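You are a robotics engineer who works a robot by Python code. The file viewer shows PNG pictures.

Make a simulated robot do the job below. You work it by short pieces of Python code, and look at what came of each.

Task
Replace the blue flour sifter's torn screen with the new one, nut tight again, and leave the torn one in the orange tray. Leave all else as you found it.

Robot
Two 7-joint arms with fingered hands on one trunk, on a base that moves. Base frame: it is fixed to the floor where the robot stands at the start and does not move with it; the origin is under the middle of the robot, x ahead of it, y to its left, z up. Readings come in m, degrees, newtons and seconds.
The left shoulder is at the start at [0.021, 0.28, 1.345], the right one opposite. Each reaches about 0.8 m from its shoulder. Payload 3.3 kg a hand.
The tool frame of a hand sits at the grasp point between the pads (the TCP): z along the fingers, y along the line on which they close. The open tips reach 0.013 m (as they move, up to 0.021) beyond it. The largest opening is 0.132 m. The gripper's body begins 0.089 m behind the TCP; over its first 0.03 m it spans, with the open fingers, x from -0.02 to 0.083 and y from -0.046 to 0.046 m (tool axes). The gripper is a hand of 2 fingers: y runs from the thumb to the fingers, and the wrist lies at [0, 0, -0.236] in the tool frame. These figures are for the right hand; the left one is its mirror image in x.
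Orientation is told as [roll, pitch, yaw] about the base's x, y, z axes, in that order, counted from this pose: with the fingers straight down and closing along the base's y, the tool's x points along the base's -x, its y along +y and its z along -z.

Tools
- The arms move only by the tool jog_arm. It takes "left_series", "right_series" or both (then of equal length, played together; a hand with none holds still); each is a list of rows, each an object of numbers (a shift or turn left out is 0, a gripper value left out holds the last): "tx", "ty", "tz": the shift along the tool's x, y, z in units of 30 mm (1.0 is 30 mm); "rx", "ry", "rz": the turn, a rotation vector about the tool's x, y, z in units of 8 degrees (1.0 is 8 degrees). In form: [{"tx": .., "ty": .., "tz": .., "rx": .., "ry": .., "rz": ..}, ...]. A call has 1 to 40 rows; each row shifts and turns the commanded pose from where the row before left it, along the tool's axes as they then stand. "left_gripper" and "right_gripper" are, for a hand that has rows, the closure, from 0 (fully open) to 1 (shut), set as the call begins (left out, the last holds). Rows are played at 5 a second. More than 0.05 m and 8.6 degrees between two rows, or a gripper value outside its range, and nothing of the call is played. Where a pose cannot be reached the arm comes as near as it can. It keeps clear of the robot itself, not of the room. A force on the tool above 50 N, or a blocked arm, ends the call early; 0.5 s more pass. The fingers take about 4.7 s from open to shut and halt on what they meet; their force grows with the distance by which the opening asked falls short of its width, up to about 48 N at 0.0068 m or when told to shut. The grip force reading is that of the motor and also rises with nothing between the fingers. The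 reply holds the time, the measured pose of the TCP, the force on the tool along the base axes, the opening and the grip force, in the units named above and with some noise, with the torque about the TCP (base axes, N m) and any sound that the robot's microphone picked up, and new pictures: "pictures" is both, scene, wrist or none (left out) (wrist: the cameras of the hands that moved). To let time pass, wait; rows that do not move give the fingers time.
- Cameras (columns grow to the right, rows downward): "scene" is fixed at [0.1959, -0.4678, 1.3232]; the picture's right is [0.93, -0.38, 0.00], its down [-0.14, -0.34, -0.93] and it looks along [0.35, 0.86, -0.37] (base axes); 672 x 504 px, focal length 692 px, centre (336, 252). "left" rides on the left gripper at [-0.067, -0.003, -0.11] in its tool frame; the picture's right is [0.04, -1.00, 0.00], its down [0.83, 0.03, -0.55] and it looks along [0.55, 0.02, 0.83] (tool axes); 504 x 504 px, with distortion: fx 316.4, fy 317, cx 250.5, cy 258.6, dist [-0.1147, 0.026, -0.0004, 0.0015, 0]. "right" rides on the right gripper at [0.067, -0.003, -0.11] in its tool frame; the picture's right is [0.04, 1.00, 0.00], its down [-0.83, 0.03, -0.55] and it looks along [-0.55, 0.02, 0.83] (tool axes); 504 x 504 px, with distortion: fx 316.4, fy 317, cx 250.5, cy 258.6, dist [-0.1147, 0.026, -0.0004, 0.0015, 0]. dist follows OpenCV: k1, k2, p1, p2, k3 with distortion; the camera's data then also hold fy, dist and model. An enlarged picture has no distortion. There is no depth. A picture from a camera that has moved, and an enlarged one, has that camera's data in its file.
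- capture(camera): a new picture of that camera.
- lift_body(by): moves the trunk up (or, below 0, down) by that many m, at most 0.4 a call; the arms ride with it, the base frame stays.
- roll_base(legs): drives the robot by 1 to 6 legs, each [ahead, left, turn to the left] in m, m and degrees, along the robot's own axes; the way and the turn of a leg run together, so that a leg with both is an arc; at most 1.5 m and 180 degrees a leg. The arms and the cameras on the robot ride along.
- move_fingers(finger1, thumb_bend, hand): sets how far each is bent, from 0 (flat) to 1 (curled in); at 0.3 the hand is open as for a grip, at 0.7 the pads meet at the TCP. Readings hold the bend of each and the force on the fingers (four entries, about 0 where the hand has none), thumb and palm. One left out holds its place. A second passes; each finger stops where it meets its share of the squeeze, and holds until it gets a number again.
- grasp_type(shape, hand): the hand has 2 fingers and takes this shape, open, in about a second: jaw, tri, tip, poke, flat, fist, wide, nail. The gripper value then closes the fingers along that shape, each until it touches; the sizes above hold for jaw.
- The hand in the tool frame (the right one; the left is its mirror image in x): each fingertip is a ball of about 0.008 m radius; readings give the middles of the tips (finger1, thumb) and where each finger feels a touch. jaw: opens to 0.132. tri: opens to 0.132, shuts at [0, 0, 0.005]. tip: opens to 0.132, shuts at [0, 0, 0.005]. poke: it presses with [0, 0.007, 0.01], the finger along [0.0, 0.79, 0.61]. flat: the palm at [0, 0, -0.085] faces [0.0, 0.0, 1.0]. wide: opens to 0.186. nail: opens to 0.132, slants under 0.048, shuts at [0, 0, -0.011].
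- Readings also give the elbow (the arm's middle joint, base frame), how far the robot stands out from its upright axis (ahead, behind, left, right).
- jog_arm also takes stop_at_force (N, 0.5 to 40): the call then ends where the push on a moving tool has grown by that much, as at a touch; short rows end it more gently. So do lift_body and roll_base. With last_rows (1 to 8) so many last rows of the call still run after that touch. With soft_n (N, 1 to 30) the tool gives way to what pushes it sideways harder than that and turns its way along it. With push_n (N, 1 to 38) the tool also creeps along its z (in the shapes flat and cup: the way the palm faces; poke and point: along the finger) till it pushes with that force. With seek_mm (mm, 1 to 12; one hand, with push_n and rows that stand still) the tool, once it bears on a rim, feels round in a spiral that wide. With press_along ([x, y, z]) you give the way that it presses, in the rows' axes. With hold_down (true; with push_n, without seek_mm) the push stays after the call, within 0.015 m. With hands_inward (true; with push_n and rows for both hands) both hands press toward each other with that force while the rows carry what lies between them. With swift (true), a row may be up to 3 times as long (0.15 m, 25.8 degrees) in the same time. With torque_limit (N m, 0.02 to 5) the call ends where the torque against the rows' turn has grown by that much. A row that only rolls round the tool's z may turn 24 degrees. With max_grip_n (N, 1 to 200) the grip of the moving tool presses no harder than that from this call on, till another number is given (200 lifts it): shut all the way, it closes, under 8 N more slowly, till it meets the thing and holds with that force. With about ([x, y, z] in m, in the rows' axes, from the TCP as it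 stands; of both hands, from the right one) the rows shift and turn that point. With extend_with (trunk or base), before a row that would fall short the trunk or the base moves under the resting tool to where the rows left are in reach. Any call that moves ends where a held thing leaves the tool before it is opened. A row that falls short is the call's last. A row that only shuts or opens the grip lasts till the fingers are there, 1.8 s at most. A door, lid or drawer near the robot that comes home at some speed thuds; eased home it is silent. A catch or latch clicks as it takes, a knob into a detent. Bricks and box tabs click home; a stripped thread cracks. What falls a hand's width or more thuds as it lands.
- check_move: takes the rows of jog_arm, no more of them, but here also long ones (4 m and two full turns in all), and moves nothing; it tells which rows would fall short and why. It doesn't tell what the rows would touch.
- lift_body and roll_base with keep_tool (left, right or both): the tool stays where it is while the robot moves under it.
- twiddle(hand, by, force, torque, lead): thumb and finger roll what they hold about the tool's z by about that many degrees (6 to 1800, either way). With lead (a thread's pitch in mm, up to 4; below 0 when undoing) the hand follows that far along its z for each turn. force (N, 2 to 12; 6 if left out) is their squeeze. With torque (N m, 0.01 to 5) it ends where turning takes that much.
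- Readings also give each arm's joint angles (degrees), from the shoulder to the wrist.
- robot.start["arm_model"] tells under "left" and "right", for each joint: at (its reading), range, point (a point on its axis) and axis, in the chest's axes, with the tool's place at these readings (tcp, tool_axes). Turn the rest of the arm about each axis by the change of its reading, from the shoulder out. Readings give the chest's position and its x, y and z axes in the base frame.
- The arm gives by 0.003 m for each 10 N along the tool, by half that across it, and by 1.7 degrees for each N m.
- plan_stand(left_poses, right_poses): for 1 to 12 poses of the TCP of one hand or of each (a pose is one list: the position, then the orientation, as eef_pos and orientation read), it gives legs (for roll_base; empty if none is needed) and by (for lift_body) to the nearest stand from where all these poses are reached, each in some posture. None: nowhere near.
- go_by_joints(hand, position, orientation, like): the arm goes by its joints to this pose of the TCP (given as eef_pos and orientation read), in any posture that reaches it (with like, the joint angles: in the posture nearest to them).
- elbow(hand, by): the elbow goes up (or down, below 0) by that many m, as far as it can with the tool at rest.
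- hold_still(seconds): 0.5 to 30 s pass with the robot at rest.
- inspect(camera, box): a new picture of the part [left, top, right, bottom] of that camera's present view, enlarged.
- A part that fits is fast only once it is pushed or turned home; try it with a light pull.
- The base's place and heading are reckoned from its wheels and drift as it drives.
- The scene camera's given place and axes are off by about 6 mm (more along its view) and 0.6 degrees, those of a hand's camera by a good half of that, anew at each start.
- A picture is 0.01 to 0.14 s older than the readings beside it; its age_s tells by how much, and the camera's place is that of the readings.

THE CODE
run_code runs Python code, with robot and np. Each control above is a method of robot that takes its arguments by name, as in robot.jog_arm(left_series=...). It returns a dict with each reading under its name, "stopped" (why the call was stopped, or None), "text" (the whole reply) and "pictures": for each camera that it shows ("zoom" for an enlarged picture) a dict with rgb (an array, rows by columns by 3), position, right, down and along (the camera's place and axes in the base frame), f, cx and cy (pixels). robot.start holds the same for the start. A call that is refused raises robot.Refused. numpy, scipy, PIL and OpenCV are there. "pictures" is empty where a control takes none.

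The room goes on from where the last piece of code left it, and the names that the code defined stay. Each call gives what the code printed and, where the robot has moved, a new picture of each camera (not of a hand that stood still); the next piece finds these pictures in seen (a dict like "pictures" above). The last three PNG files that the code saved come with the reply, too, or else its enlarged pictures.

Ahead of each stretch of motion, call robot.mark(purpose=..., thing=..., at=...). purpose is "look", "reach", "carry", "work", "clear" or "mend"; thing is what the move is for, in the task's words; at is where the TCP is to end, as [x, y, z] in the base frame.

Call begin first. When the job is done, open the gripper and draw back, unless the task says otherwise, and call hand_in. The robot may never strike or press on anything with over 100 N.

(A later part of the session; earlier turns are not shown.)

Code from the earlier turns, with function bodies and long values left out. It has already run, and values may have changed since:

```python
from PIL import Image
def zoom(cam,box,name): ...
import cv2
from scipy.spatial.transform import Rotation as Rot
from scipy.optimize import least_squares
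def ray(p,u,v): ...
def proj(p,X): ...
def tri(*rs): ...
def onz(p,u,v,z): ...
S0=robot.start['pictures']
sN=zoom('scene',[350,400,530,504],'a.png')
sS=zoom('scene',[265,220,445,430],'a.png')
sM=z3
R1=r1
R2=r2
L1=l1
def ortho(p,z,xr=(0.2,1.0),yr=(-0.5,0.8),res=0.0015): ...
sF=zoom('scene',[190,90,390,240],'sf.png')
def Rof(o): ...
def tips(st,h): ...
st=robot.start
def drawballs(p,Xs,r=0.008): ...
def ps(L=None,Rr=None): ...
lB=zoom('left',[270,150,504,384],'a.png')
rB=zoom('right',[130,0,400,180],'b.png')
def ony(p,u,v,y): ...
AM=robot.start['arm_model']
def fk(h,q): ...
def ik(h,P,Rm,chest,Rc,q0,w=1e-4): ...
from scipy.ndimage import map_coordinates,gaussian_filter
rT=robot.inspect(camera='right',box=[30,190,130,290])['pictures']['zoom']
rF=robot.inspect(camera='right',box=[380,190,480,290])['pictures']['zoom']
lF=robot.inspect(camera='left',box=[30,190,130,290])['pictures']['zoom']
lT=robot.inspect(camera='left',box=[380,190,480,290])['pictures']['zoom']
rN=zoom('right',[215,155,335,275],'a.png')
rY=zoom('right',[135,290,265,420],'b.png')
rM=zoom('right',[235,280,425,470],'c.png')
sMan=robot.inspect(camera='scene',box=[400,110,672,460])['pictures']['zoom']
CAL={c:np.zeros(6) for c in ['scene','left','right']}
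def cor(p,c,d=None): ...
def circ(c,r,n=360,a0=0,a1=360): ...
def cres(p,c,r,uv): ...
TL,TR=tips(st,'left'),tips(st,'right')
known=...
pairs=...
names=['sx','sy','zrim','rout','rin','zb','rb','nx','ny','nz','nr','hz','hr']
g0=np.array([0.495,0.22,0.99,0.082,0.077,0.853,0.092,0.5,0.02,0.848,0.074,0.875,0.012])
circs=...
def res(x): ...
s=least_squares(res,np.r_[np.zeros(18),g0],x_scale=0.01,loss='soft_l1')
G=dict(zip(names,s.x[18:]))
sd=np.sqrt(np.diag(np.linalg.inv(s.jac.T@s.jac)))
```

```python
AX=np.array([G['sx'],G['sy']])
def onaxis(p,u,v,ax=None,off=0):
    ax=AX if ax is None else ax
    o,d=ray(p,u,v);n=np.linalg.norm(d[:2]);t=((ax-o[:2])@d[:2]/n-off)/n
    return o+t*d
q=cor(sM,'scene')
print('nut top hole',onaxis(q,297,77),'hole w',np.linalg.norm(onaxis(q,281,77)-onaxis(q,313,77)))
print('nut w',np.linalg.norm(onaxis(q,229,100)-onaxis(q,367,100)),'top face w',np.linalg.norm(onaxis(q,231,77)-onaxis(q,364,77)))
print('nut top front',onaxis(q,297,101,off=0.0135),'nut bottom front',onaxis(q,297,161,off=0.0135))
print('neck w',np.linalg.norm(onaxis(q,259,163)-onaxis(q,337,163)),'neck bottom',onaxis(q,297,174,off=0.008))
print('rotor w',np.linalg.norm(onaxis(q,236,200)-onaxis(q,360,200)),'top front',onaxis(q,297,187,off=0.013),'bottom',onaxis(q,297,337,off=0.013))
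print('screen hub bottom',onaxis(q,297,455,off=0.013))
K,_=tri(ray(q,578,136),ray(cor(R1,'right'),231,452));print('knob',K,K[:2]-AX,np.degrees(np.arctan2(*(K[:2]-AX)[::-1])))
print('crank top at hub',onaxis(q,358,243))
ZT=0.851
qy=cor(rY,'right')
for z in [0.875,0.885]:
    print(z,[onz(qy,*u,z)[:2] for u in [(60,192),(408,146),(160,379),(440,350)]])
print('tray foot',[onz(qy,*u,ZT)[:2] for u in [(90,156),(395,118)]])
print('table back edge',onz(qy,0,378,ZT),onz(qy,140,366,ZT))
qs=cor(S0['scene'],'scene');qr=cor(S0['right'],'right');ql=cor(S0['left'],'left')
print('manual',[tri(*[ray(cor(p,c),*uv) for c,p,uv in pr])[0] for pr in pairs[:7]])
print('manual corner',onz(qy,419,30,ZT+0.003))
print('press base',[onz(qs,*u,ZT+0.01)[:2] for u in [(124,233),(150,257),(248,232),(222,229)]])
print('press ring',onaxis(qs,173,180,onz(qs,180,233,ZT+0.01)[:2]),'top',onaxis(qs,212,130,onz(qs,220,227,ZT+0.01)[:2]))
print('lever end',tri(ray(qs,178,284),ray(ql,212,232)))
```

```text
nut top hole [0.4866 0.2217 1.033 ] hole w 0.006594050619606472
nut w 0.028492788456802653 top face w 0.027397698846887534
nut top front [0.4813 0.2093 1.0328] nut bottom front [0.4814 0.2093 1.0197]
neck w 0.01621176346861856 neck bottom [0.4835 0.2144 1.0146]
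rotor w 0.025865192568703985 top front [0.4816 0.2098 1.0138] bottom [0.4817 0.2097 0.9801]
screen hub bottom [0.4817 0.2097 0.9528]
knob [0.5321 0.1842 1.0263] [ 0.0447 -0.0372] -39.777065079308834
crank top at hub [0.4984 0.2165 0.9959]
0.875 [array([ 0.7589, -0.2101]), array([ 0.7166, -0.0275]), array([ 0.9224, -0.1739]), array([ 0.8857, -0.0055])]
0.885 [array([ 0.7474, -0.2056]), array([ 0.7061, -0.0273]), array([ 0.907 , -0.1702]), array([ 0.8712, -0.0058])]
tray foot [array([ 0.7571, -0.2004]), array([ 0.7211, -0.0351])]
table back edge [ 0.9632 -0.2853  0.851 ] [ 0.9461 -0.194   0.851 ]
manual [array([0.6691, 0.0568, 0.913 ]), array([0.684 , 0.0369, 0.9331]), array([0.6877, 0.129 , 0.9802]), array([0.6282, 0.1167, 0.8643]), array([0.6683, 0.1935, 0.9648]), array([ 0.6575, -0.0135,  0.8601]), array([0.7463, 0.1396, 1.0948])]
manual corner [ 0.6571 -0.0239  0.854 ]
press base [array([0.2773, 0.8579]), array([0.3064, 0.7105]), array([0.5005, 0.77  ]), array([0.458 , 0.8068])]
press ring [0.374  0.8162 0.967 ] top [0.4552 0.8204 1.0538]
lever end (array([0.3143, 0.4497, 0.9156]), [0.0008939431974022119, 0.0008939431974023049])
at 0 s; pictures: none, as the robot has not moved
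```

```python
def Rz(a): return Rot.from_euler('z',a,degrees=True).as_matrix()
def margin(h,q):
    rg=np.array(AM[h]['range']);return np.min(np.minimum(q-rg[:,0],rg[:,1]-q)[:6])
def test(bx,by,th,cz,tilt=-12,verbose=False):
    ch=np.array([bx,by,cz])+Rz(th)@[0.005,0.002,0];out=[]
    for h,P,o in [('right',[.4875,.2214,0.97],[0,0,60]),('right',[.4875,.2214,1.09],[0,0,60]),('right',[.495,.019,0.872],[0,0,60]),('right',[.815,-.097,0.878],[0,tilt,13]),
                  ('left',[.4875,.2214,1.0],[0,0,100]),('left',[.4875,.2214,1.10],[0,0,100])]:
        q,e=ik(h,P,Rof(o),ch,Rz(th),np.array(AM[h]['at']))
        out.append((round(e*1000,1),int(q[3])))
        if verbose:print(h,P,np.round(q))
    return out
import time;t=time.time()
for b in [(0.2,0.08,22,1.245),(0.22,0.07,22,1.245),(0.22,0.05,25,1.245),(0.22,0.07,22,1.2),(0.2,0.08,22,1.2),(0.22,0.07,22,1.3)]:
    print(b,test(*b,tilt=0),test(*b,tilt=-10)[3])
test(0.22,0.07,22,1.22,0,True)
print(time.time()-t)
```

```text
(0.2, 0.08, 22, 1.245) [(np.float64(0.0), 87), (np.float64(0.0), 84), (np.float64(0.0), 128), (np.float64(0.0), 34), (np.float64(0.0), 93), (np.float64(0.0), 89)] (np.float64(0.0), 68)
(0.22, 0.07, 22, 1.245) [(np.float64(0.0), 86), (np.float64(0.0), 83), (np.float64(0.0), 129), (np.float64(0.0), 52), (np.float64(0.0), 101), (np.float64(0.0), 97)] (np.float64(0.0), 75)
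(0.22, 0.05, 25, 1.245) [(np.float64(0.0), 82), (np.float64(0.0), 80), (np.float64(0.0), 128), (np.float64(0.0), 60), (np.float64(0.0), 98), (np.float64(0.0), 95)] (np.float64(0.0), 80)
(0.22, 0.07, 22, 1.2) [(np.float64(0.0), 86), (np.float64(0.0), 79), (np.float64(0.0), 134), (np.float64(0.0), 58), (np.float64(0.0), 100), (np.float64(0.0), 92)] (np.float64(0.0), 79)
(0.2, 0.08, 22, 1.2) [(np.float64(0.0), 87), (np.float64(0.0), 80), (np.float64(0.0), 133), (np.float64(0.0), 48), (np.float64(0.0), 92), (np.float64(0.0), 84)] (np.float64(0.0), 73)
(0.22, 0.07, 22, 1.3) [(np.float64(0.0), 82), (np.float64(0.0), 86), (np.float64(0.0), 121), (np.float64(0.0), 39), (np.float64(0.0), 99), (np.float64(0.0), 100)] (np.float64(0.0), 68)
right [0.4875, 0.2214, 0.97] [ 120.  -20. -112.   86.  -58.   30.   71.]
right [0.4875, 0.2214, 1.09] [ 140.  -18. -111.   82.  -55.   51.   70.]
right [0.495, 0.019, 0.872] [ 104.   10. -120.  132.  -61.   -7.   79.]
right [0.815, -0.097, 0.878] [ 100.   27. -133.   58.  -61.   27.   44.]
left [0.4875, 0.2214, 1.0] [109.  -1. -92. 101. -84.  18.   1.]
left [0.4875, 0.2214, 1.1] [126.  -1. -92.  95. -84.  36.  -4.]
5.082050323486328
at 0 s; pictures: none, as the robot has not moved
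```

```python
def rows_from(P,Rm,poses):
    rows=[];P=np.array(P,float)
    for P2,R2 in poses:
        t=Rm.T@(np.array(P2)-P)/0.03;r=np.degrees(Rot.from_matrix(Rm.T@R2).as_rotvec())/8
        rows.append(dict(zip(['tx','ty','tz','rx','ry','rz'],[float(v) for v in np.r_[t,r]])))
        P,Rm=np.array(P2,float),R2
    return rows
def virt(b,h,lst):
    bx,by,th,cz=b
    poses=[(Rz(-th)@(np.array(P)-[bx,by,0])+[0,0,1.345-cz],Rz(-th)@Rof(o)) for P,o in lst]
    rows=rows_from(st[h+'_eef_pos'],Rof(st[h+'_orientation']),poses)
    return robot.check_move(**{h+'_series':rows})['text']
RL=[([.4875,.2214,1.09],[0,0,23]),([.4875,.2214,0.97],[0,0,60]),([.4875,.2214,1.10],[0,0,60]),([.6,-.1,1.0],[0,0,30]),([.815,-.097,0.95],[0,0,13]),([.815,-.097,0.878],[0,0,13]),([.6,-.1,1.0],[0,0,30]),([.495,.019,0.872],[0,0,60])]
for b in [(0.21,0.08,23,1.245),(0.21,0.10,22,1.245),(0.2,0.08,28,1.245)]:
    print(b,virt(b,'right',RL))
```

```text
(0.21, 0.08, 23, 1.245) right hand would fall short: row 1, 3 (row 1: the arm would meet the robot's body; short by 0.01 m and 0.0 degrees; another posture of the arm reaches the last pose; with extend_with the robot looks for a place from which the rows are in reach)
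right fingertips at the last pose, as now bent (base frame): [[0.193, -0.109, 0.969], [0.283, -0.228, 0.969]]
(0.21, 0.1, 22, 1.245) every row is in reach
right fingertips at the last pose, as now bent (base frame): [[0.188, -0.125, 0.969], [0.279, -0.241, 0.969]]
(0.2, 0.08, 28, 1.245) every row is in reach
right fingertips at the last pose, as now bent (base frame): [[0.192, -0.131, 0.969], [0.271, -0.256, 0.969]]
at 0 s; pictures: scene
```

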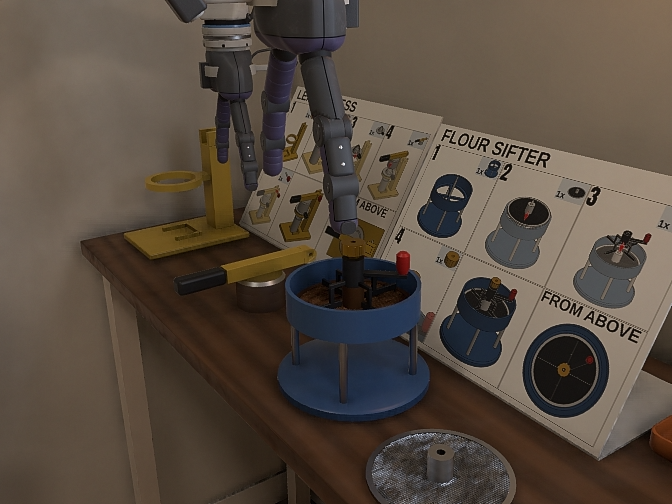

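```python
LL=[([.44,.45,1.1],[0,0,60]),([.4875,.2214,1.11],[0,0,140]),([.4875,.2214,1.0],[0,0,140]),([.4875,.2214,1.11],[0,0,140]),([.38,.5,1.1],[0,0,140])]
RL2=[([.4875,.2214,1.12],[0,0,23])]+RL[1:]
for b in [(0.21,0.095,26,1.245),(0.205,0.10,27,1.245),(0.21,0.10,26,1.27),(0.22,0.10,25,1.27),(0.2,0.11,26,1.245)]:
    print(b,virt(b,'right',RL2).split('\n')[0],'|',virt(b,'left',LL).split('\n')[0])
    print('  to edge',0.392-(b[0]*0.9736+b[1]*0.228),'hands',np.array([b[0],b[1],0])+Rz(b[2])@st['right_eef_pos'],np.array([b[0],b[1],0])+Rz(b[2])@st['left_eef_pos'])
# column corners
ql2=cor(lB,'left')
print('white corner',onz(ql2,255,207,0.688),onz(ql2,210,385,0.688),'upper tan',onz(ql2,258,378,0.715),ony(ql2,400,253,0),onz(ql2,470,252,0.715))
```

```text
(0.21, 0.095, 26, 1.245) every row is in reach | left hand would fall short: row 2, 3, 4, 5 (row 2: the arm would meet the other arm; short by 0.064 m and 22.0 degrees; another posture of the arm reaches the last pose; with extend_with the robot looks for a place from which the rows are in reach)
  to edge 0.165884 hands [0.5281 0.2317 1.18  ] [0.3895 0.6376 1.0856]
(0.205, 0.1, 27, 1.245) every row is in reach | left hand would fall short: row 2, 3, 4, 5 (row 2: the arm would meet the other arm; short by 0.079 m and 27.0 degrees; another posture of the arm reaches the last pose; with extend_with the robot looks for a place from which the rows are in reach)
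  to edge 0.16961200000000004 hands [0.5206 0.2422 1.18  ] [0.375  0.6457 1.0856]
(0.21, 0.1, 26, 1.27) every row is in reach | left hand would fall short: row 2, 3, 4, 5 (row 2: the arm would meet the other arm; short by 0.067 m and 23.0 degrees; another posture of the arm reaches the last pose; with extend_with the robot looks for a place from which the rows are in reach)
  to edge 0.164744 hands [0.5281 0.2367 1.18  ] [0.3895 0.6426 1.0856]
(0.22, 0.1, 25, 1.27) every row is in reach | left hand would fall short: row 2, 3, 4 (row 2: the arm would meet the other arm; short by 0.049 m and 17.0 degrees; another posture of the arm reaches the last pose; with extend_with the robot looks for a place from which the rows are in reach)
  to edge 0.15500800000000003 hands [0.5404 0.2311 1.18  ] [0.4089 0.6394 1.0856]
(0.2, 0.11, 26, 1.245) every row is in reach | left hand would fall short: row 2, 3, 4, 5 (row 2: the arm would meet the other arm; short by 0.085 m and 29.0 degrees; another posture of the arm reaches the last pose; with extend_with the robot looks for a place from which the rows are in reach)
  to edge 0.17220000000000002 hands [0.5181 0.2467 1.18  ] [0.3795 0.6526 1.0856]
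white corner [0.1469 0.1381 0.688 ] [-0.0968  0.1373  0.688 ] upper tan [-0.0579  0.1008  0.715 ] [0.1034 0.     0.7105] [ 0.1052 -0.0621  0.715 ]
at 0 s; pictures: scene
```

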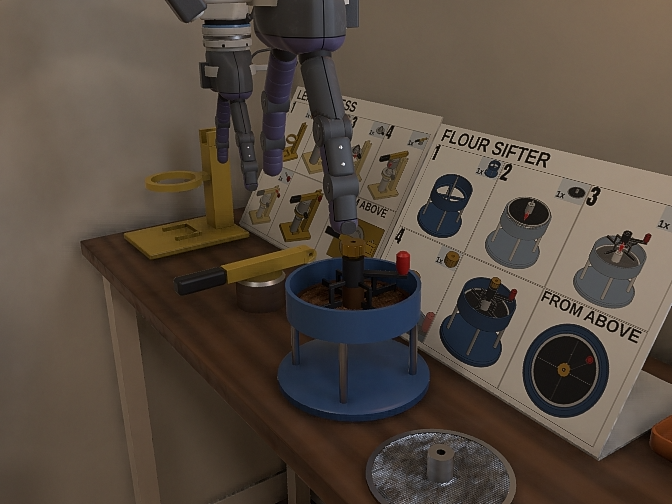

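```python
def show(r,hs=('left','right')):
    global st
    st={**st,**r}
    print('t',r.get('t'),'stopped',r['stopped'],'base',r.get('robot x, y, heading'),'chest',r.get('chest position'))
    for h in hs:
        if h+'_eef_pos' in r:
            print(' ',h,r[h+'_eef_pos'],r[h+'_orientation'],'F',r[h+'_force'],'T',r[h+'_wrist_torque'],'w',r[h+'_gripper_width'],'g',r[h+'_gripper_force'])
            print('    ff',r[h+'_finger forces'],'tips',r[h+'_fingertips'],'q',r[h+'_joint angles'])
    for k in r:
        if k not in robot.start: print('  *',k,r[k])
robot.mark(purpose='reach',thing='nut',at=[0.523,0.237,1.18])
r=robot.roll_base(legs=[[0.221,0.052,25.7]]);show(r)
print(r['pictures']['scene']['position'])
```

```text
t 2.4 stopped None base [0.1984, 0.0945, 25.3] chest [0.2022, 0.1002, 1.3448]
  left [0.3821, 0.6362, 1.0867] [-0.1, 0.1, 25.6] F [0.2, 0.1, 0.4] T [-0.02, 0.0, -0.02] w 0.1318 g 0.1
    ff [0.0, 0.1, 0.1, 0.0, 0.1, 0.0] tips [[0.0004, 0.0745, 0.0045], [0.0006, -0.0756, 0.005]] q [111.9, 51.9, -112.7, 92.9, -84.0, 12.8, -141.0]
  right [0.5183, 0.2306, 1.182] [-0.1, 0.0, 25.6] F [-0.2, 0.1, 0.0] T [-0.02, 0.02, 0.01] w 0.1318 g 0.1
    ff [0.1, 0.0, 0.1, 0.1, 0.0, 0.1] tips [[0.0002, 0.0741, 0.0047], [-0.0001, -0.0745, 0.0057]] q [130.8, -8.2, -111.3, 88.5, -63.0, 40.7, 98.9]
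[ 0.1959 -0.4678  1.3232]
at 2 s; pictures: scene, right, left
```

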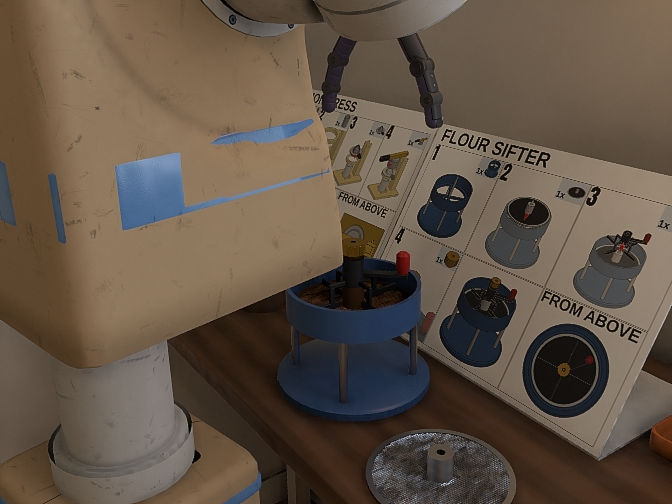

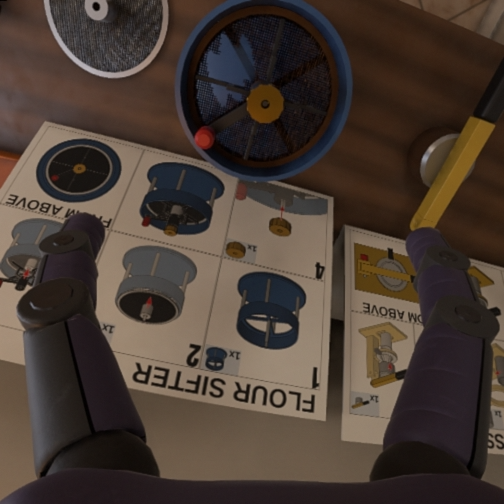

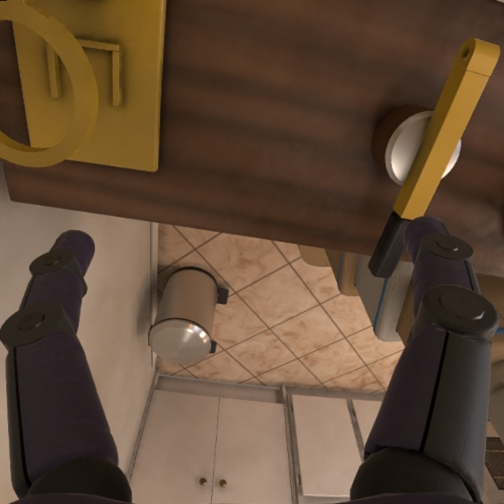

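```python
def insp(cam,box): return robot.inspect(camera=cam,box=[int(v) for v in box])['pictures']['zoom']
S1=dict(seen);st1=dict(st)
r1S=zoom('right',[168,0,360,192],'a.png')
r1M=zoom('right',[0,105,250,355],'b.png')
s1F=zoom('scene',[310,40,460,150],'c.png')
r1N=insp('right',[35,0,175,140])
r1C=insp('right',[222,60,308,146])
```

```text
at 2 s; pictures: a.png, b.png, c.png
```

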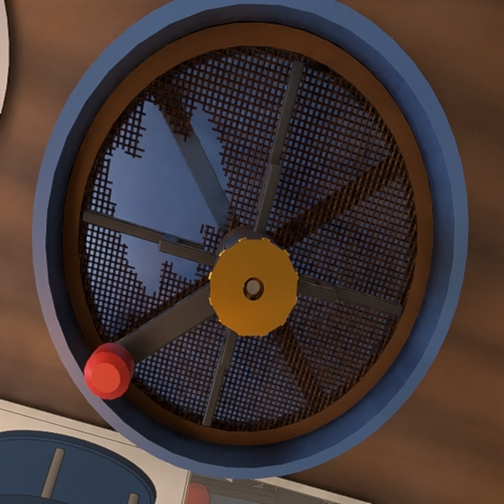

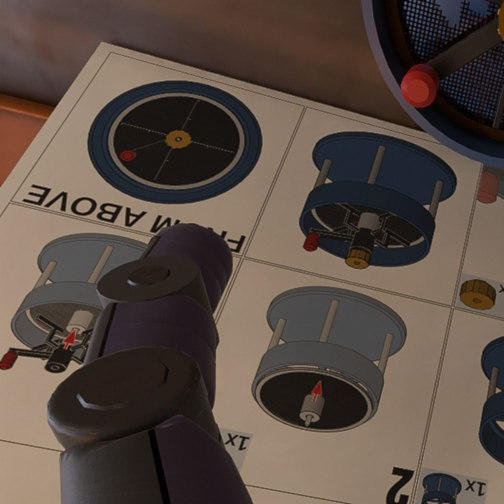

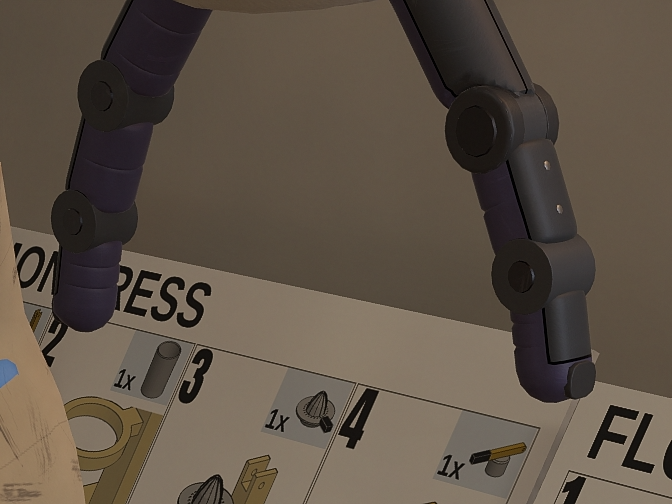

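```python
DR=np.zeros(3);B0=np.array([0.2,0.095,0])
def dpt(X,D): return B0+Rz(np.degrees(D[2]))@(X-B0)+[D[0],D[1],0]
def dcam(q,D):
    q=dict(q);q['position']=dpt(q['position'],D)
    for k in ['right','down','along']:q[k]=Rz(np.degrees(D[2]))@q[k]
    return q
OLD=set(id(p) for p in [rT,rF,lF,lT,rN,rY,rM,R1,R2,L1,S0['right'],S0['left']])
def cam(p,c,C=None,D=None):
    q=cor(p,c,None if C is None else C[c]);D=DR if D is None else D
    return dcam(q,D) if (c=='scene' or id(p) in OLD) else q
for pr,u in zip(pairs,[(178.5,139.5),(127.5,156),(242,256),(304,106),(357,264),None,None]):
    if u: pr.append(('right',r1M,u))
pairs[7].append(('right',r1S,(105.5,377)))
T1=tips(st1,'right')
known1=[('scene',s1F,T1[0],(86,301),5),('scene',s1F,T1[1],(549,370),6)]
names=names+['zn','rn'];g0=np.r_[s.x[18:],1.033,0.0137]
circs+=[('right',r1S,'sx sy zrim rout',[(32.5,228),(468,228),(250,478)]),('right',r1S,'sx sy zrim rin',[(46,228),(454,228),(250,466),(250,6)]),
 ('right',r1S,'sx sy zn rn',[(209.5,288),(298,288),(254,238),(254,336)]),('scene',sM,'sx sy zn rn',[(231,77),(364,77),(297,101),(297,54)])]
def res(x):
    C={c:x[6*i:6*i+6] for i,c in enumerate(CAL)};D=x[18:21];g=dict(zip(names,x[21:]))
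    o=list(D/[0.008,0.008,0.02])
    for c in C:
        s=1 if c=='scene' else 0.55
        o+=list(C[c][:3]/(0.005*s))+list(C[c][3:]/(np.radians(0.5)*s))
    for c,p,X,uv,s in known:o+=list((proj(cam(p,c,C,D),dpt(X,D))[0]-uv)/s)
    for c,p,X,uv,s in known1:o+=list((proj(cam(p,c,C,D),X)[0]-uv)/s)
    for pr in pairs:
        qs=[(cam(p,c,C,D),uv) for c,p,uv in pr]
        X,_=tri(*[ray(q,*uv) for q,uv in qs])
        for q,uv in qs:o+=list((proj(q,X)[0]-uv)/1.0)
    for c,p,k,uv in circs:
        k=[g[n] for n in k.split()];o+=list(cres(cam(p,c,C,D),k[:3],k[3],uv)/1.5)
    return np.array(o)
def bundle(g0):
    global DR,G
    s=least_squares(res,np.r_[np.concatenate(list(CAL.values())),DR,g0],x_scale=0.01,loss='soft_l1',max_nfev=25)
    for i,c in enumerate(CAL):CAL[c]=s.x[6*i:6*i+6];print(c,CAL[c][:3],np.degrees(CAL[c][3:]))
    DR=s.x[18:21];print('drift',DR[:2],np.degrees(DR[2]))
    G=dict(zip(names,s.x[21:]));sd=np.sqrt(np.diag(np.linalg.inv(s.jac.T@s.jac)))
    print({n:(round(float(G[n]),4),round(float(e),4)) for n,e in zip(names,sd[21:])})
    print(np.round(s.fun,1))
bundle(g0)
AX=np.array([G['sx'],G['sy']])
```

```text
scene [-0.0041  0.0083  0.0015] [ 0.1774 -0.5495  0.3504]
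left [0.0007 0.0002 0.0033] [-0.0349 -0.0635  0.0922]
right [-0.0025  0.0009 -0.0016] [-0.0706 -0.4026 -0.0166]
drift [-0.0031 -0.0023] 0.020599206959183904
{'sx': (0.4839, 0.0007), 'sy': (0.219, 0.0007), 'zrim': (0.9825, 0.001), 'rout': (0.0798, 0.0003), 'rin': (0.0749, 0.0003), 'zb': (0.8616, 0.0015), 'rb': (0.0942, 0.0005), 'nx': (0.492, 0.0013), 'ny': (0.0174, 0.0012), 'nz': (0.853, 0.0018), 'nr': (0.0744, 0.0004), 'hz': (0.8791, 0.0016), 'hr': (0.0131, 0.0002), 'zn': (1.0329, 0.0008), 'rn': (0.0138, 0.0002)}
[-0.4 -0.3  0.  -0.8  1.7  0.3  0.4 -1.1  0.7  0.2  0.1  1.2 -0.1 -0.2
  0.3 -0.9  0.3 -0.6 -0.3 -1.5 -0.1 -0.   0.3 -0.1  0.7 -0.3 -0.1 -0.1
  0.3 -0.2  0.2  0.2 -0.3 -0.1 -0.4  0.7 -0.1 -0.5 -0.3  0.2  0.1  0.1
 -0.4 -0.1 -0.6 -0.1  0.3  0.2 -0.3 -0.  -0.4  0.  -0.  -0.   0.1  0.2
  0.2 -0.1 -0.1 -0.4 -0.4 -0.8 -0.2  0.4  0.4  0.9 -0.5  0.3 -0.4  0.5
 -0.8  0.  -0.1  0.  -0.2 -0.1  0.1  0.   0.1  0.6  5.9  3.6  2.4 -1.5
 -1.6 -1.  -1.1 -1.2  0.2  0.   0.3 -0.5  0.2  0.5 -0.4 -0.   1.  -0.2
 -0.1  0.7  1.  -0.  -0.3  0.   0.6  0.5 -1.4 -0.2  0.3 -0.1  0.6  0.2
 -0.6 -0.2 -0.1 -0.1  0.2 -0.6 -0.4  0.5  0.  -0.   0.1 -0.3 -0.2 -0.2
  0.1  0.5 -0.1 -0.1 -0.4 -0.1  0.2 -0.6 -0.1  0.8  0.7 -0.  -0.5 -0.7
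  0.2  0.2  0.4  0.1  0. ]
at 2 s; pictures: none, as the robot has not moved
```

```python
pairs[7].pop(1)
qy=cam(rY,'right');cs=np.array([onz(qy,*u,0.876)[:2] for u in [(60,192),(408,146),(160,379)]]);TRAY=(cs[1]+cs[2])/2;print(cs,TRAY)
def virt2(dz,h,lst):
    poses=[(np.array(P)+[0,0,dz],Rof(o)) for P,o in lst]
    return robot.check_move(**{h+'_series':rows_from(st[h+'_eef_pos'],Rof(st[h+'_orientation']),poses)})['text'].split('\n')[0]
RL=[([*AX,1.11],[0,0,23]),([*AX,0.97],[0,0,60]),([*AX,1.10],[0,0,60]),([.6,-.1,1.0],[0,0,30]),([*TRAY,0.95],[0,0,13]),([*TRAY,0.878],[0,0,13]),([.6,-.1,1.0],[0,0,30]),([.492,.017,0.872],[0,0,60])]
for dz in [0,0.05,0.075,0.1]:print(dz,virt2(dz,'right',RL))
ql=cam(S1['left'],'left');qs=cam(S0['scene'],'scene')
print('ring',tri(ray(ql,12,82),ray(qs,173,180)),[onz(ql,*u,0.975) for u in [(95,90),(75,145)]],tips(st,'left'))
```

```text
[[ 0.7549 -0.2113]
 [ 0.7122 -0.0291]
 [ 0.918  -0.1749]] [ 0.8151 -0.102 ]
0 every row is in reach
0.05 every row is in reach
0.075 every row is in reach
0.1 every row is in reach
ring (array([0.3704, 0.8065, 0.9699]), [0.0005241949215160903, 0.0005241949215160261]) [array([0.3872, 0.7479, 0.975 ]), array([0.3459, 0.7554, 0.975 ])] [[0.3495 0.7032 1.0821]
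 [0.4142 0.5678 1.0818]]
at 2 s; pictures: scene
```

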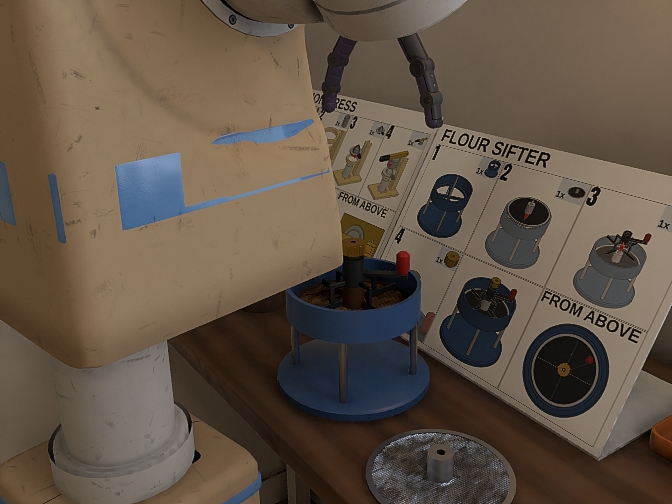

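```python
from scipy.interpolate import PchipInterpolator
def pose(h): return np.array(st[h+'_eef_pos'],float),np.array(st[h+'_orientation'],float)
def path(h,wps,n,ease=True,start=None):
    """wps: list of (P,[roll,pitch,yaw]); yaw is unwrapped from YAW[h]"""
    P,o=pose(h) if start is None else start
    o=np.array(o,float);o[2]+=360*np.round((YAW[h]-o[2])/360)
    K=np.array([np.r_[P,o]]+[np.r_[p,a] for p,a in wps],float)
    d=np.r_[0,np.cumsum(np.sqrt(np.linalg.norm(np.diff(K[:,:3],axis=0),axis=1)+0.003*np.linalg.norm(np.diff(K[:,3:],axis=0),axis=1)+1e-9))];d/=d[-1]
    u=np.arange(1,n+1)/n
    if ease:u=0.35*u+0.65*(3*u**2-2*u**3)
    Q=PchipInterpolator(d,K)(u)
    return rows_from(P,Rof(o),[(q[:3],Rof(q[3:])) for q in Q])
YAW={'left':25.6,'right':25.6}
def jog(quiet=False,**kw):
    r=robot.jog_arm(**kw)
    hs=[h for h in ('left','right') if h+'_series' in kw]
    show(r,hs)
    for h in hs:
        y=YAW[h]-sum(x.get('rz',0) for x in kw[h+'_series'])*8*(0.5 if r['stopped'] else 1)
        o=r[h+'_orientation'][2];YAW[h]=o+360*np.round((y-o)/360)
    return r
def chk(**kw): print(robot.check_move(**kw)['text'].split('\n')[0])
rows=path('right',[([*AX,1.062],[0,0,-25])],15)
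chk(right_series=rows+[{'tz':1.07}]+[{'rz':-3}]*13)
robot.mark(purpose='reach',thing='nut',at=[*AX,1.03])
r=jog(right_series=rows,right_gripper=0.65)
print(r['text'])
r2C=zoom('right',[170,110,330,270],'a.png')
s2=zoom('scene',[300,190,420,280],'b.png')
```

```text
every row is in reach
t 6.3 stopped None base [0.1981, 0.0943, 25.3] chest [0.2027, 0.1018, 1.3441]
  right [0.4833, 0.2175, 1.0614] [-0.1, -0.2, -24.9] F [-0.6, -0.4, 0.1] T [0.01, 0.0, 0.01] w 0.046 g 0.0
    ff [0.1, 0.0, 0.1, 0.1, 0.0, 0.0] tips [[-0.0004, 0.0307, 0.0061], [-0.0002, -0.0313, 0.0053]] q [110.5, -8.8, -107.9, 98.0, -66.5, 16.9, 157.6]
  * right joints allow a turn about the tool's z of [20.0, -120.0]
t: 6.3
left_eef_pos: [0.3821, 0.6371, 1.0869]
left_orientation: [-0.1, 0.2, 25.6]
left_force: [-0.1, 0.0, 0.2]
left_wrist_torque: [0.05, -0.03, 0.0]
left_gripper_width: 0.1318
left_gripper_force: 0.1
left_shape: jaw
left_bend: [0.3, 0.3]
left_finger forces: [0.0, 0.1, 0.1, 0.0, 0.0, 0.0]
left_fingertips: [[0.0004, 0.0745, 0.0045], [0.0006, -0.0756, 0.005]]
left_joint angles: [111.9, 51.8, -112.7, 92.6, -84.0, 12.9, -141.2]
left_elbow: [0.1794, 0.6323, 1.4111]
right_eef_pos: [0.4833, 0.2175, 1.0614]
right_orientation: [-0.1, -0.2, -24.9]
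right_force: [-0.6, -0.4, 0.1]
right_wrist_torque: [0.01, 0.0, 0.01]
right_gripper_width: 0.046
right_gripper_force: 0.0
right_shape: jaw
right_bend: [0.56, 0.56]
right_finger forces: [0.1, 0.0, 0.1, 0.1, 0.0, 0.0]
right_fingertips: [[-0.0004, 0.0307, 0.0061], [-0.0002, -0.0313, 0.0053]]
right_joint angles: [110.5, -8.8, -107.9, 98.0, -66.5, 16.9, 157.6]
right_elbow: [0.5518, 0.0325, 1.4371]
right joints allow a turn about the tool's z of: [20.0, -120.0]
trunk travel left (down, up): [-0.626, 0.134]
robot x, y, heading: [0.1981, 0.0943, 25.3]
stands out: [0.491, 0.288, 0.568, 0.337]
chest position: [0.2027, 0.1018, 1.3441]
chest axes: [[0.9021, 0.4315, -0.0069], [-0.4316, 0.9021, -0.002], [0.0053, 0.0048, 1.0]]
at 6 s; pictures: scene, right, a.png, b.png
```

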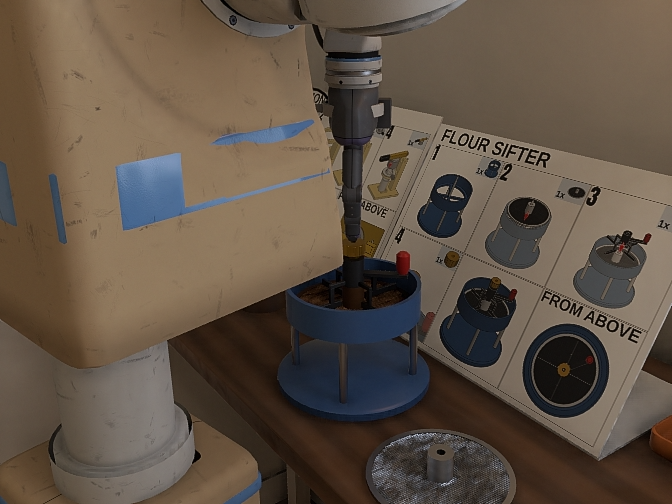

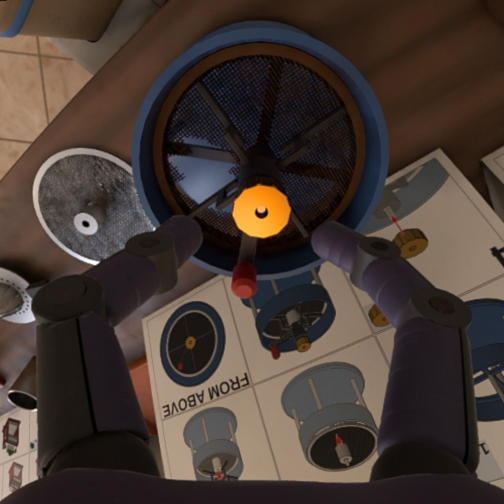

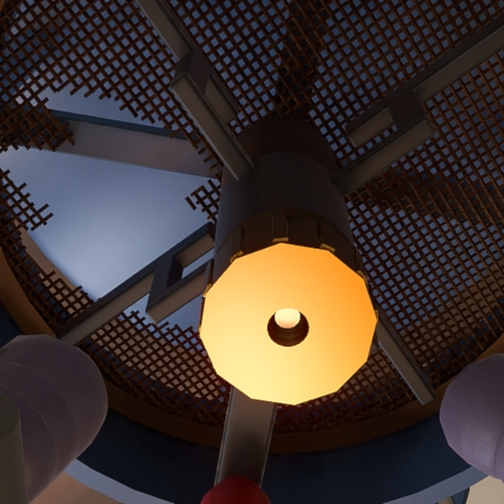

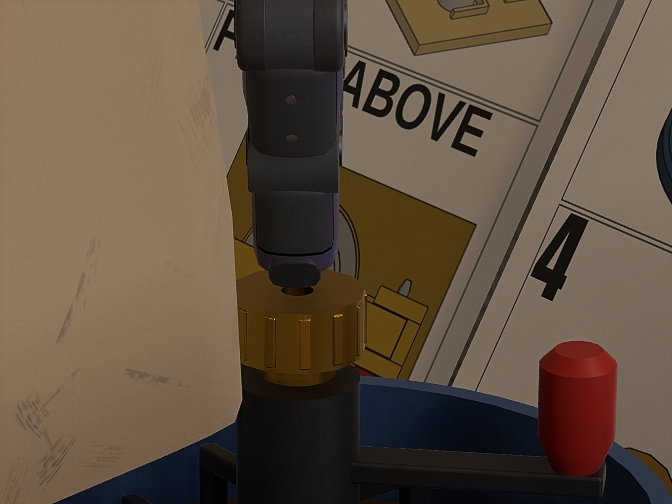

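```python
S2=dict(seen);st2=dict(st)
q=cam(r2C,'right');print('hole',onz(q,288,327.5,1.033),'post top',onaxis(q,287.5,317,onz(q,288,327.5,1.033)[:2]))
print('tips pred',proj(q,tips(st,'right')),q['f']*0.008/0.133, proj(cam(s2,'scene'),tips(st,'right')))
P,o=pose('right');print('cam in tool',Rof(o).T@(r2C['position']-P))
def edges(p,c,cen,r,angs,w=6,pol=0):
    q=cam(p,c);im=gaussian_filter(p['rgb'].astype(float),(0.8,0.8,0));out=[]
    for a in angs:
        U=proj(q,circ(cen,r,3,a-1,a+1));T=U[2]-U[0];N=np.array([T[1],-T[0]]);N/=np.linalg.norm(N)
        if N@(U[1]-proj(q,np.array(cen))[0])<0:N=-N
        t=np.arange(-w,w+.01,0.25);xy=U[1]+t[:,None]*N
        if xy.min()<1 or xy[:,0].max()>im.shape[1]-2 or xy[:,1].max()>im.shape[0]-2:continue
        v=np.array([map_coordinates(im[...,k],[xy[:,1],xy[:,0]],order=3,prefilter=False) for k in range(3)])
        gr=np.gradient(v,axis=1);g=np.linalg.norm(gr,axis=0) if pol==0 else pol*gr.sum(0)
        i=np.argmax(g)
        if 0<i<len(t)-1 and g[i]>0.8:out.append(xy[i])
    return np.array(out)
def fitc(p,c,cen,r,angs=range(0,360,10),w=6,pol=0,fix='z',save=None):
    uv=edges(p,c,cen,r,angs,w,pol);q=cam(p,c)
    if fix=='z':f=lambda x:cres(q,[x[0],x[1],cen[2]],x[2],uv);x0=[cen[0],cen[1],r]
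    else:f=lambda x:cres(q,x,r,uv);x0=cen
    s=least_squares(f,x0,x_scale=0.001,loss='cauchy')
    if save:
        im=p['rgb'].copy()
        for u in uv:cv2.circle(im,(int(round(u[0])),int(round(u[1]))),1,(0,255,0),-1)
        Image.fromarray(im).save(save)
    return s.x,round(float(np.median(abs(s.fun))),2),uv[abs(s.fun)<1.5]
a=fitc(r2C,'right',[*AX,1.033],0.0136,w=10,pol=-1,save='a.png');print(a[:2])
r2S=insp('right',[120,10,400,290])
b=fitc(r2S,'right',[*AX,0.9825],0.0798,angs=range(70,260,8),w=4,save='b.png');print(b[:2])
c=fitc(r1C,'right',[*AX,1.033],0.0136,w=10,pol=-1);print(c[:2])
r2N=insp('right',[20,140,150,270])
d=fitc(r2N,'right',[G['nx'],G['ny'],G['hz']],0.0131,w=10,pol=-1,save='c.png');print(d[:2])
e=fitc(r1N,'right',[G['nx'],G['ny'],G['hz']],0.0131,w=10,pol=-1);print(e[:2])
```

```text
hole [0.4831 0.2186 1.033 ] post top [0.4831 0.2186 1.0291]
tips pred [[501.6679 410.0619]
 [ 59.94   396.5878]] 58.05714285714286 [[304.1605 142.7775]
 [294.2668 238.3324]]
cam in tool [ 0.0666 -0.0035 -0.1103]
(array([0.4831, 0.2186, 0.0138]), 0.42)
(array([0.483 , 0.2184, 0.0802]), 0.13)
(array([0.4838, 0.2189, 0.0137]), 0.77)
(array([0.4902, 0.015 , 0.0131]), 0.11)
(array([0.491 , 0.0161, 0.0131]), 0.16)
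at 6 s; pictures: a.png, b.png, c.png
```

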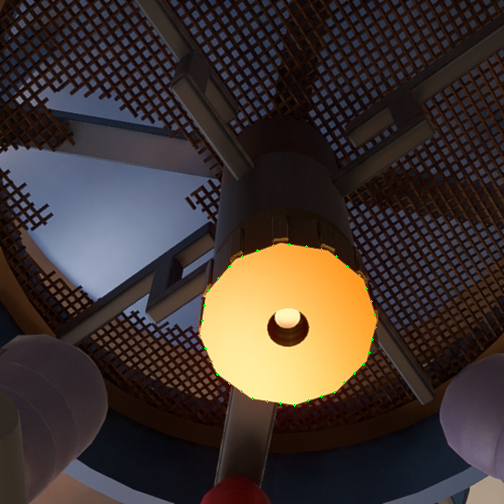

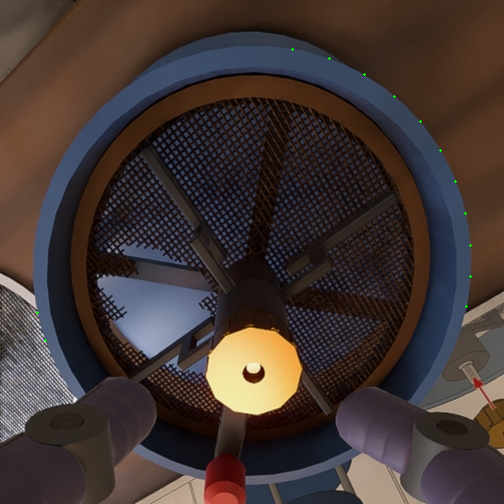

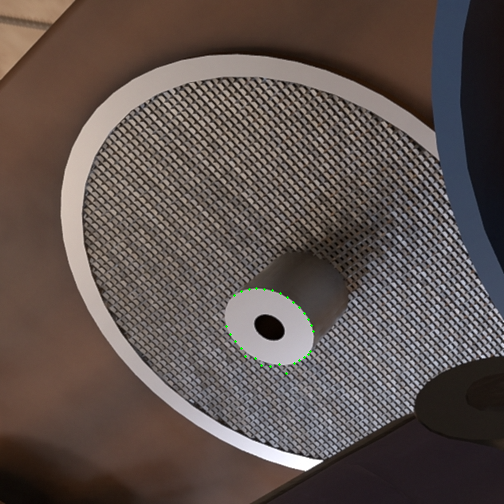

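```python
AX=np.array([0.4833,0.2187])
r=jog(right_series=path('right',[([*AX,1.0315],[0,0,-25])],5),right_gripper=0.72)
r=jog(right_series=[{}],right_gripper=1.0,max_grip_n=20)
s3=insp('scene',[265,220,445,430])
r3C=zoom('right',[170,150,350,330],'a.png')
```

```text
t 7.7 stopped None base [0.1981, 0.0943, 25.3] chest [0.2027, 0.1018, 1.3441]
  right [0.4839, 0.2187, 1.0325] [-0.2, -0.1, -25.0] F [0.3, -0.4, 0.0] T [0.01, -0.02, -0.03] w 0.038 g 0.1
    ff [0.0, 0.0, 0.0, 0.1, 0.0, 0.0] tips [[-0.0002, 0.0258, 0.0049], [0.0001, -0.0272, 0.0037]] q [106.4, -10.0, -110.6, 96.2, -65.1, 13.3, 156.7]
  * right joints allow a turn about the tool's z of [20.0, -110.0]
t 9.1 stopped None base [0.1981, 0.0943, 25.3] chest [0.2028, 0.102, 1.3441]
  right [0.4839, 0.2191, 1.0322] [-0.1, -0.1, -24.8] F [0.6, 1.5, 0.7] T [0.01, 0.0, 0.11] w 0.025 g 19.7
    ff [17.3, 0.0, 0.0, 0.0, 16.3, 0.0] tips [[-0.0002, 0.0192, 0.0044], [-0.0002, -0.0178, 0.0035]] q [106.4, -10.0, -110.7, 96.3, -65.0, 13.2, 156.6]
  * left_mean force [-0.2, 0.14, 0.31]
  * right_mean force [0.08, 0.49, 0.22]
  * right_touch [[-0.0005, 0.0158, 0.004], [0.001, -0.0134, 0.0042]]
  * right joints allow a turn about the tool's z of [20.0, -110.0]
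at 9 s; pictures: scene, right, a.png
```

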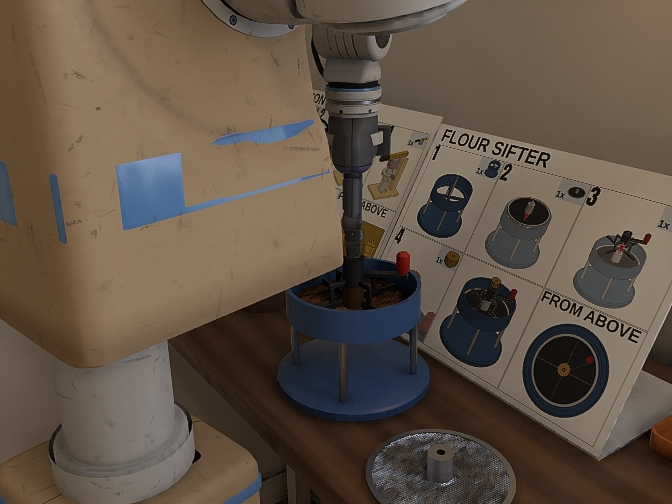

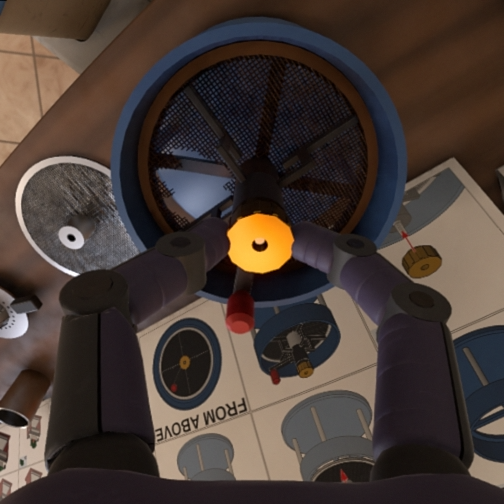

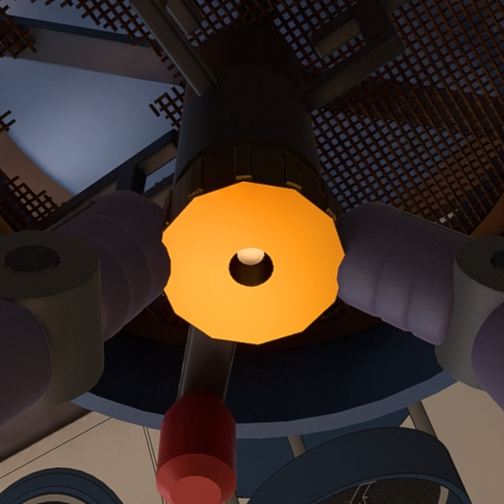

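```python
robot.mark(purpose='work',thing='nut',at=[*AX,1.0325])
r=jog(right_series=[{'rz':-0.5},{'rz':-0.75},{'rz':-0.75}])
s4=insp('scene',[265,220,445,430])
r4C=insp('right',[170,150,350,330])
Image.fromarray(np.hstack([s3['rgb'],s4['rgb']])).save('a.png');Image.fromarray(np.hstack([r3C['rgb'],r4C['rgb']])).save('b.png')
print(robot.check_move(right_series=[{'rz':-3}]*12)['text'])
```

```text
t 10.1 stopped None base [0.1981, 0.0943, 25.3] chest [0.2027, 0.102, 1.3441]
  right [0.4838, 0.2192, 1.0313] [0.1, 0.0, -9.2] F [0.1, 0.4, 0.5] T [-0.03, -0.01, -0.15] w 0.0241 g 20.2
    ff [17.3, 0.1, 0.0, 0.1, 16.4, 0.0] tips [[-0.0003, 0.0182, 0.0043], [-0.0002, -0.0178, 0.0035]] q [107.5, -10.2, -112.0, 96.9, -63.0, 13.7, 141.9]
  * right_touch [[0.0005, 0.0136, 0.0042], [0.0, -0.0116, 0.0041]]
  * right joints allow a turn about the tool's z of [30.0, -90.0]
every row is in reach
right fingertips at the last pose, as now bent (base frame): [[0.501, 0.222, 1.028], [0.465, 0.216, 1.029]]
at 10 s; pictures: scene, right, a.png, b.png
```

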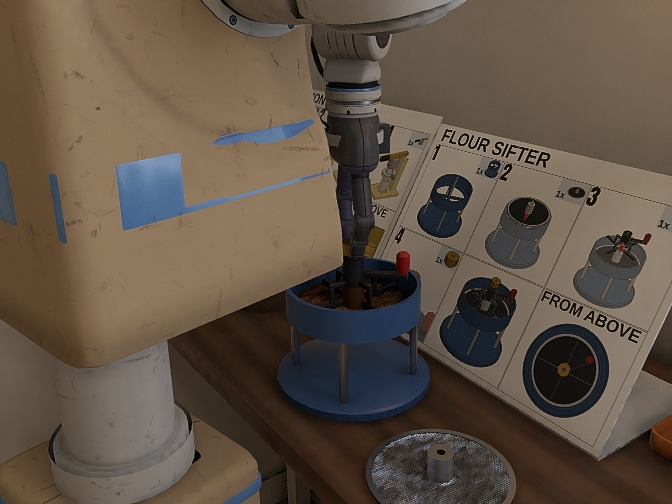

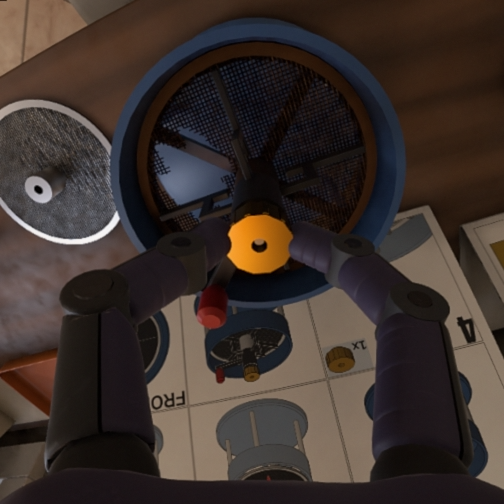

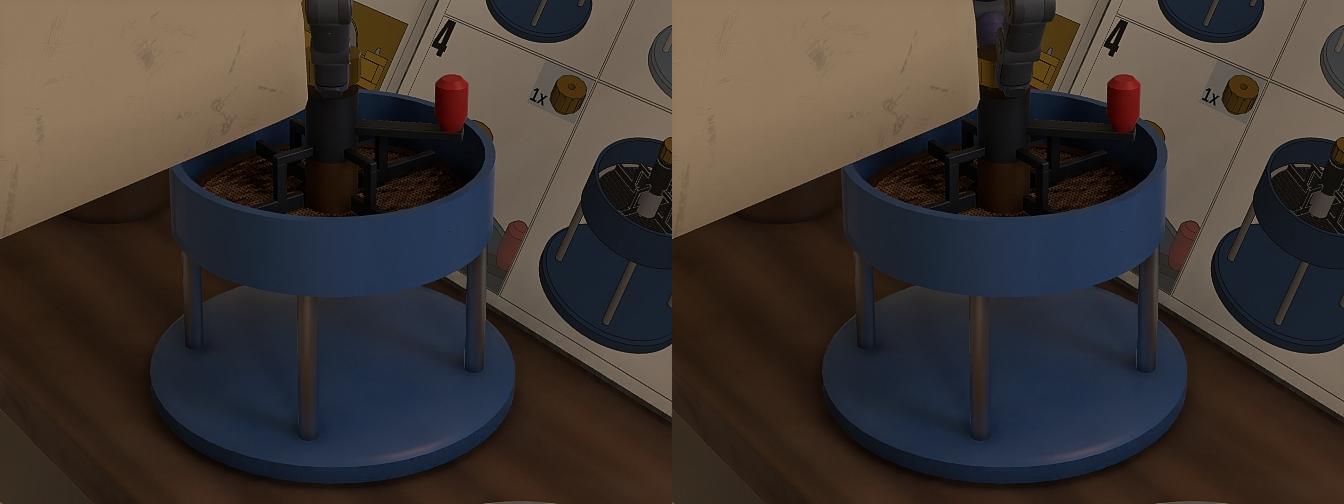

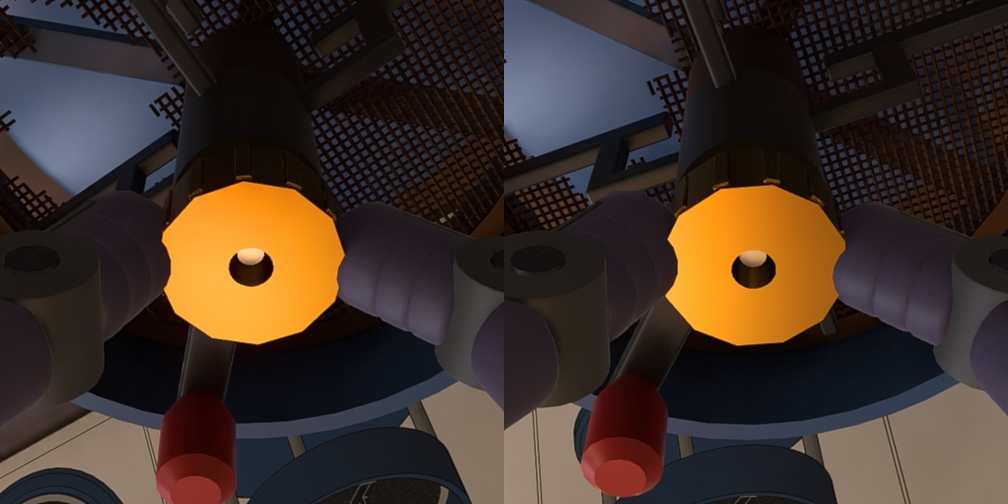

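```python
r=jog(right_series=[{},{},{'rz':-0.5},{'rz':-0.75},{'rz':-0.5}],right_gripper=1.0,max_grip_n=42)
s5=insp('scene',[265,220,445,430])
r5C=insp('right',[170,150,350,330])
Image.fromarray(np.hstack([s4['rgb'],s5['rgb']])).save('a.png');Image.fromarray(np.hstack([r4C['rgb'],r5C['rgb']])).save('b.png')
```

```text
t 11.3 stopped None base [0.1981, 0.0943, 25.3] chest [0.2028, 0.102, 1.3441]
  right [0.4826, 0.2179, 1.0326] [0.1, 0.1, 4.2] F [0.1, 0.1, 1.3] T [0.06, -0.01, -0.24] w 0.0241 g 41.5
    ff [38.6, 0.0, 0.1, 0.0, 38.3, 0.0] tips [[-0.0003, 0.0182, 0.0043], [0.0, -0.0159, 0.003]] q [109.5, -10.8, -114.5, 97.5, -59.6, 15.1, 129.6]
  * right_touch [[-0.0002, 0.0136, 0.0046], [-0.0001, -0.012, 0.0036]]
  * right joints allow a turn about the tool's z of [50.0, -80.0]
at 11 s; pictures: scene, right, a.png, b.png
```

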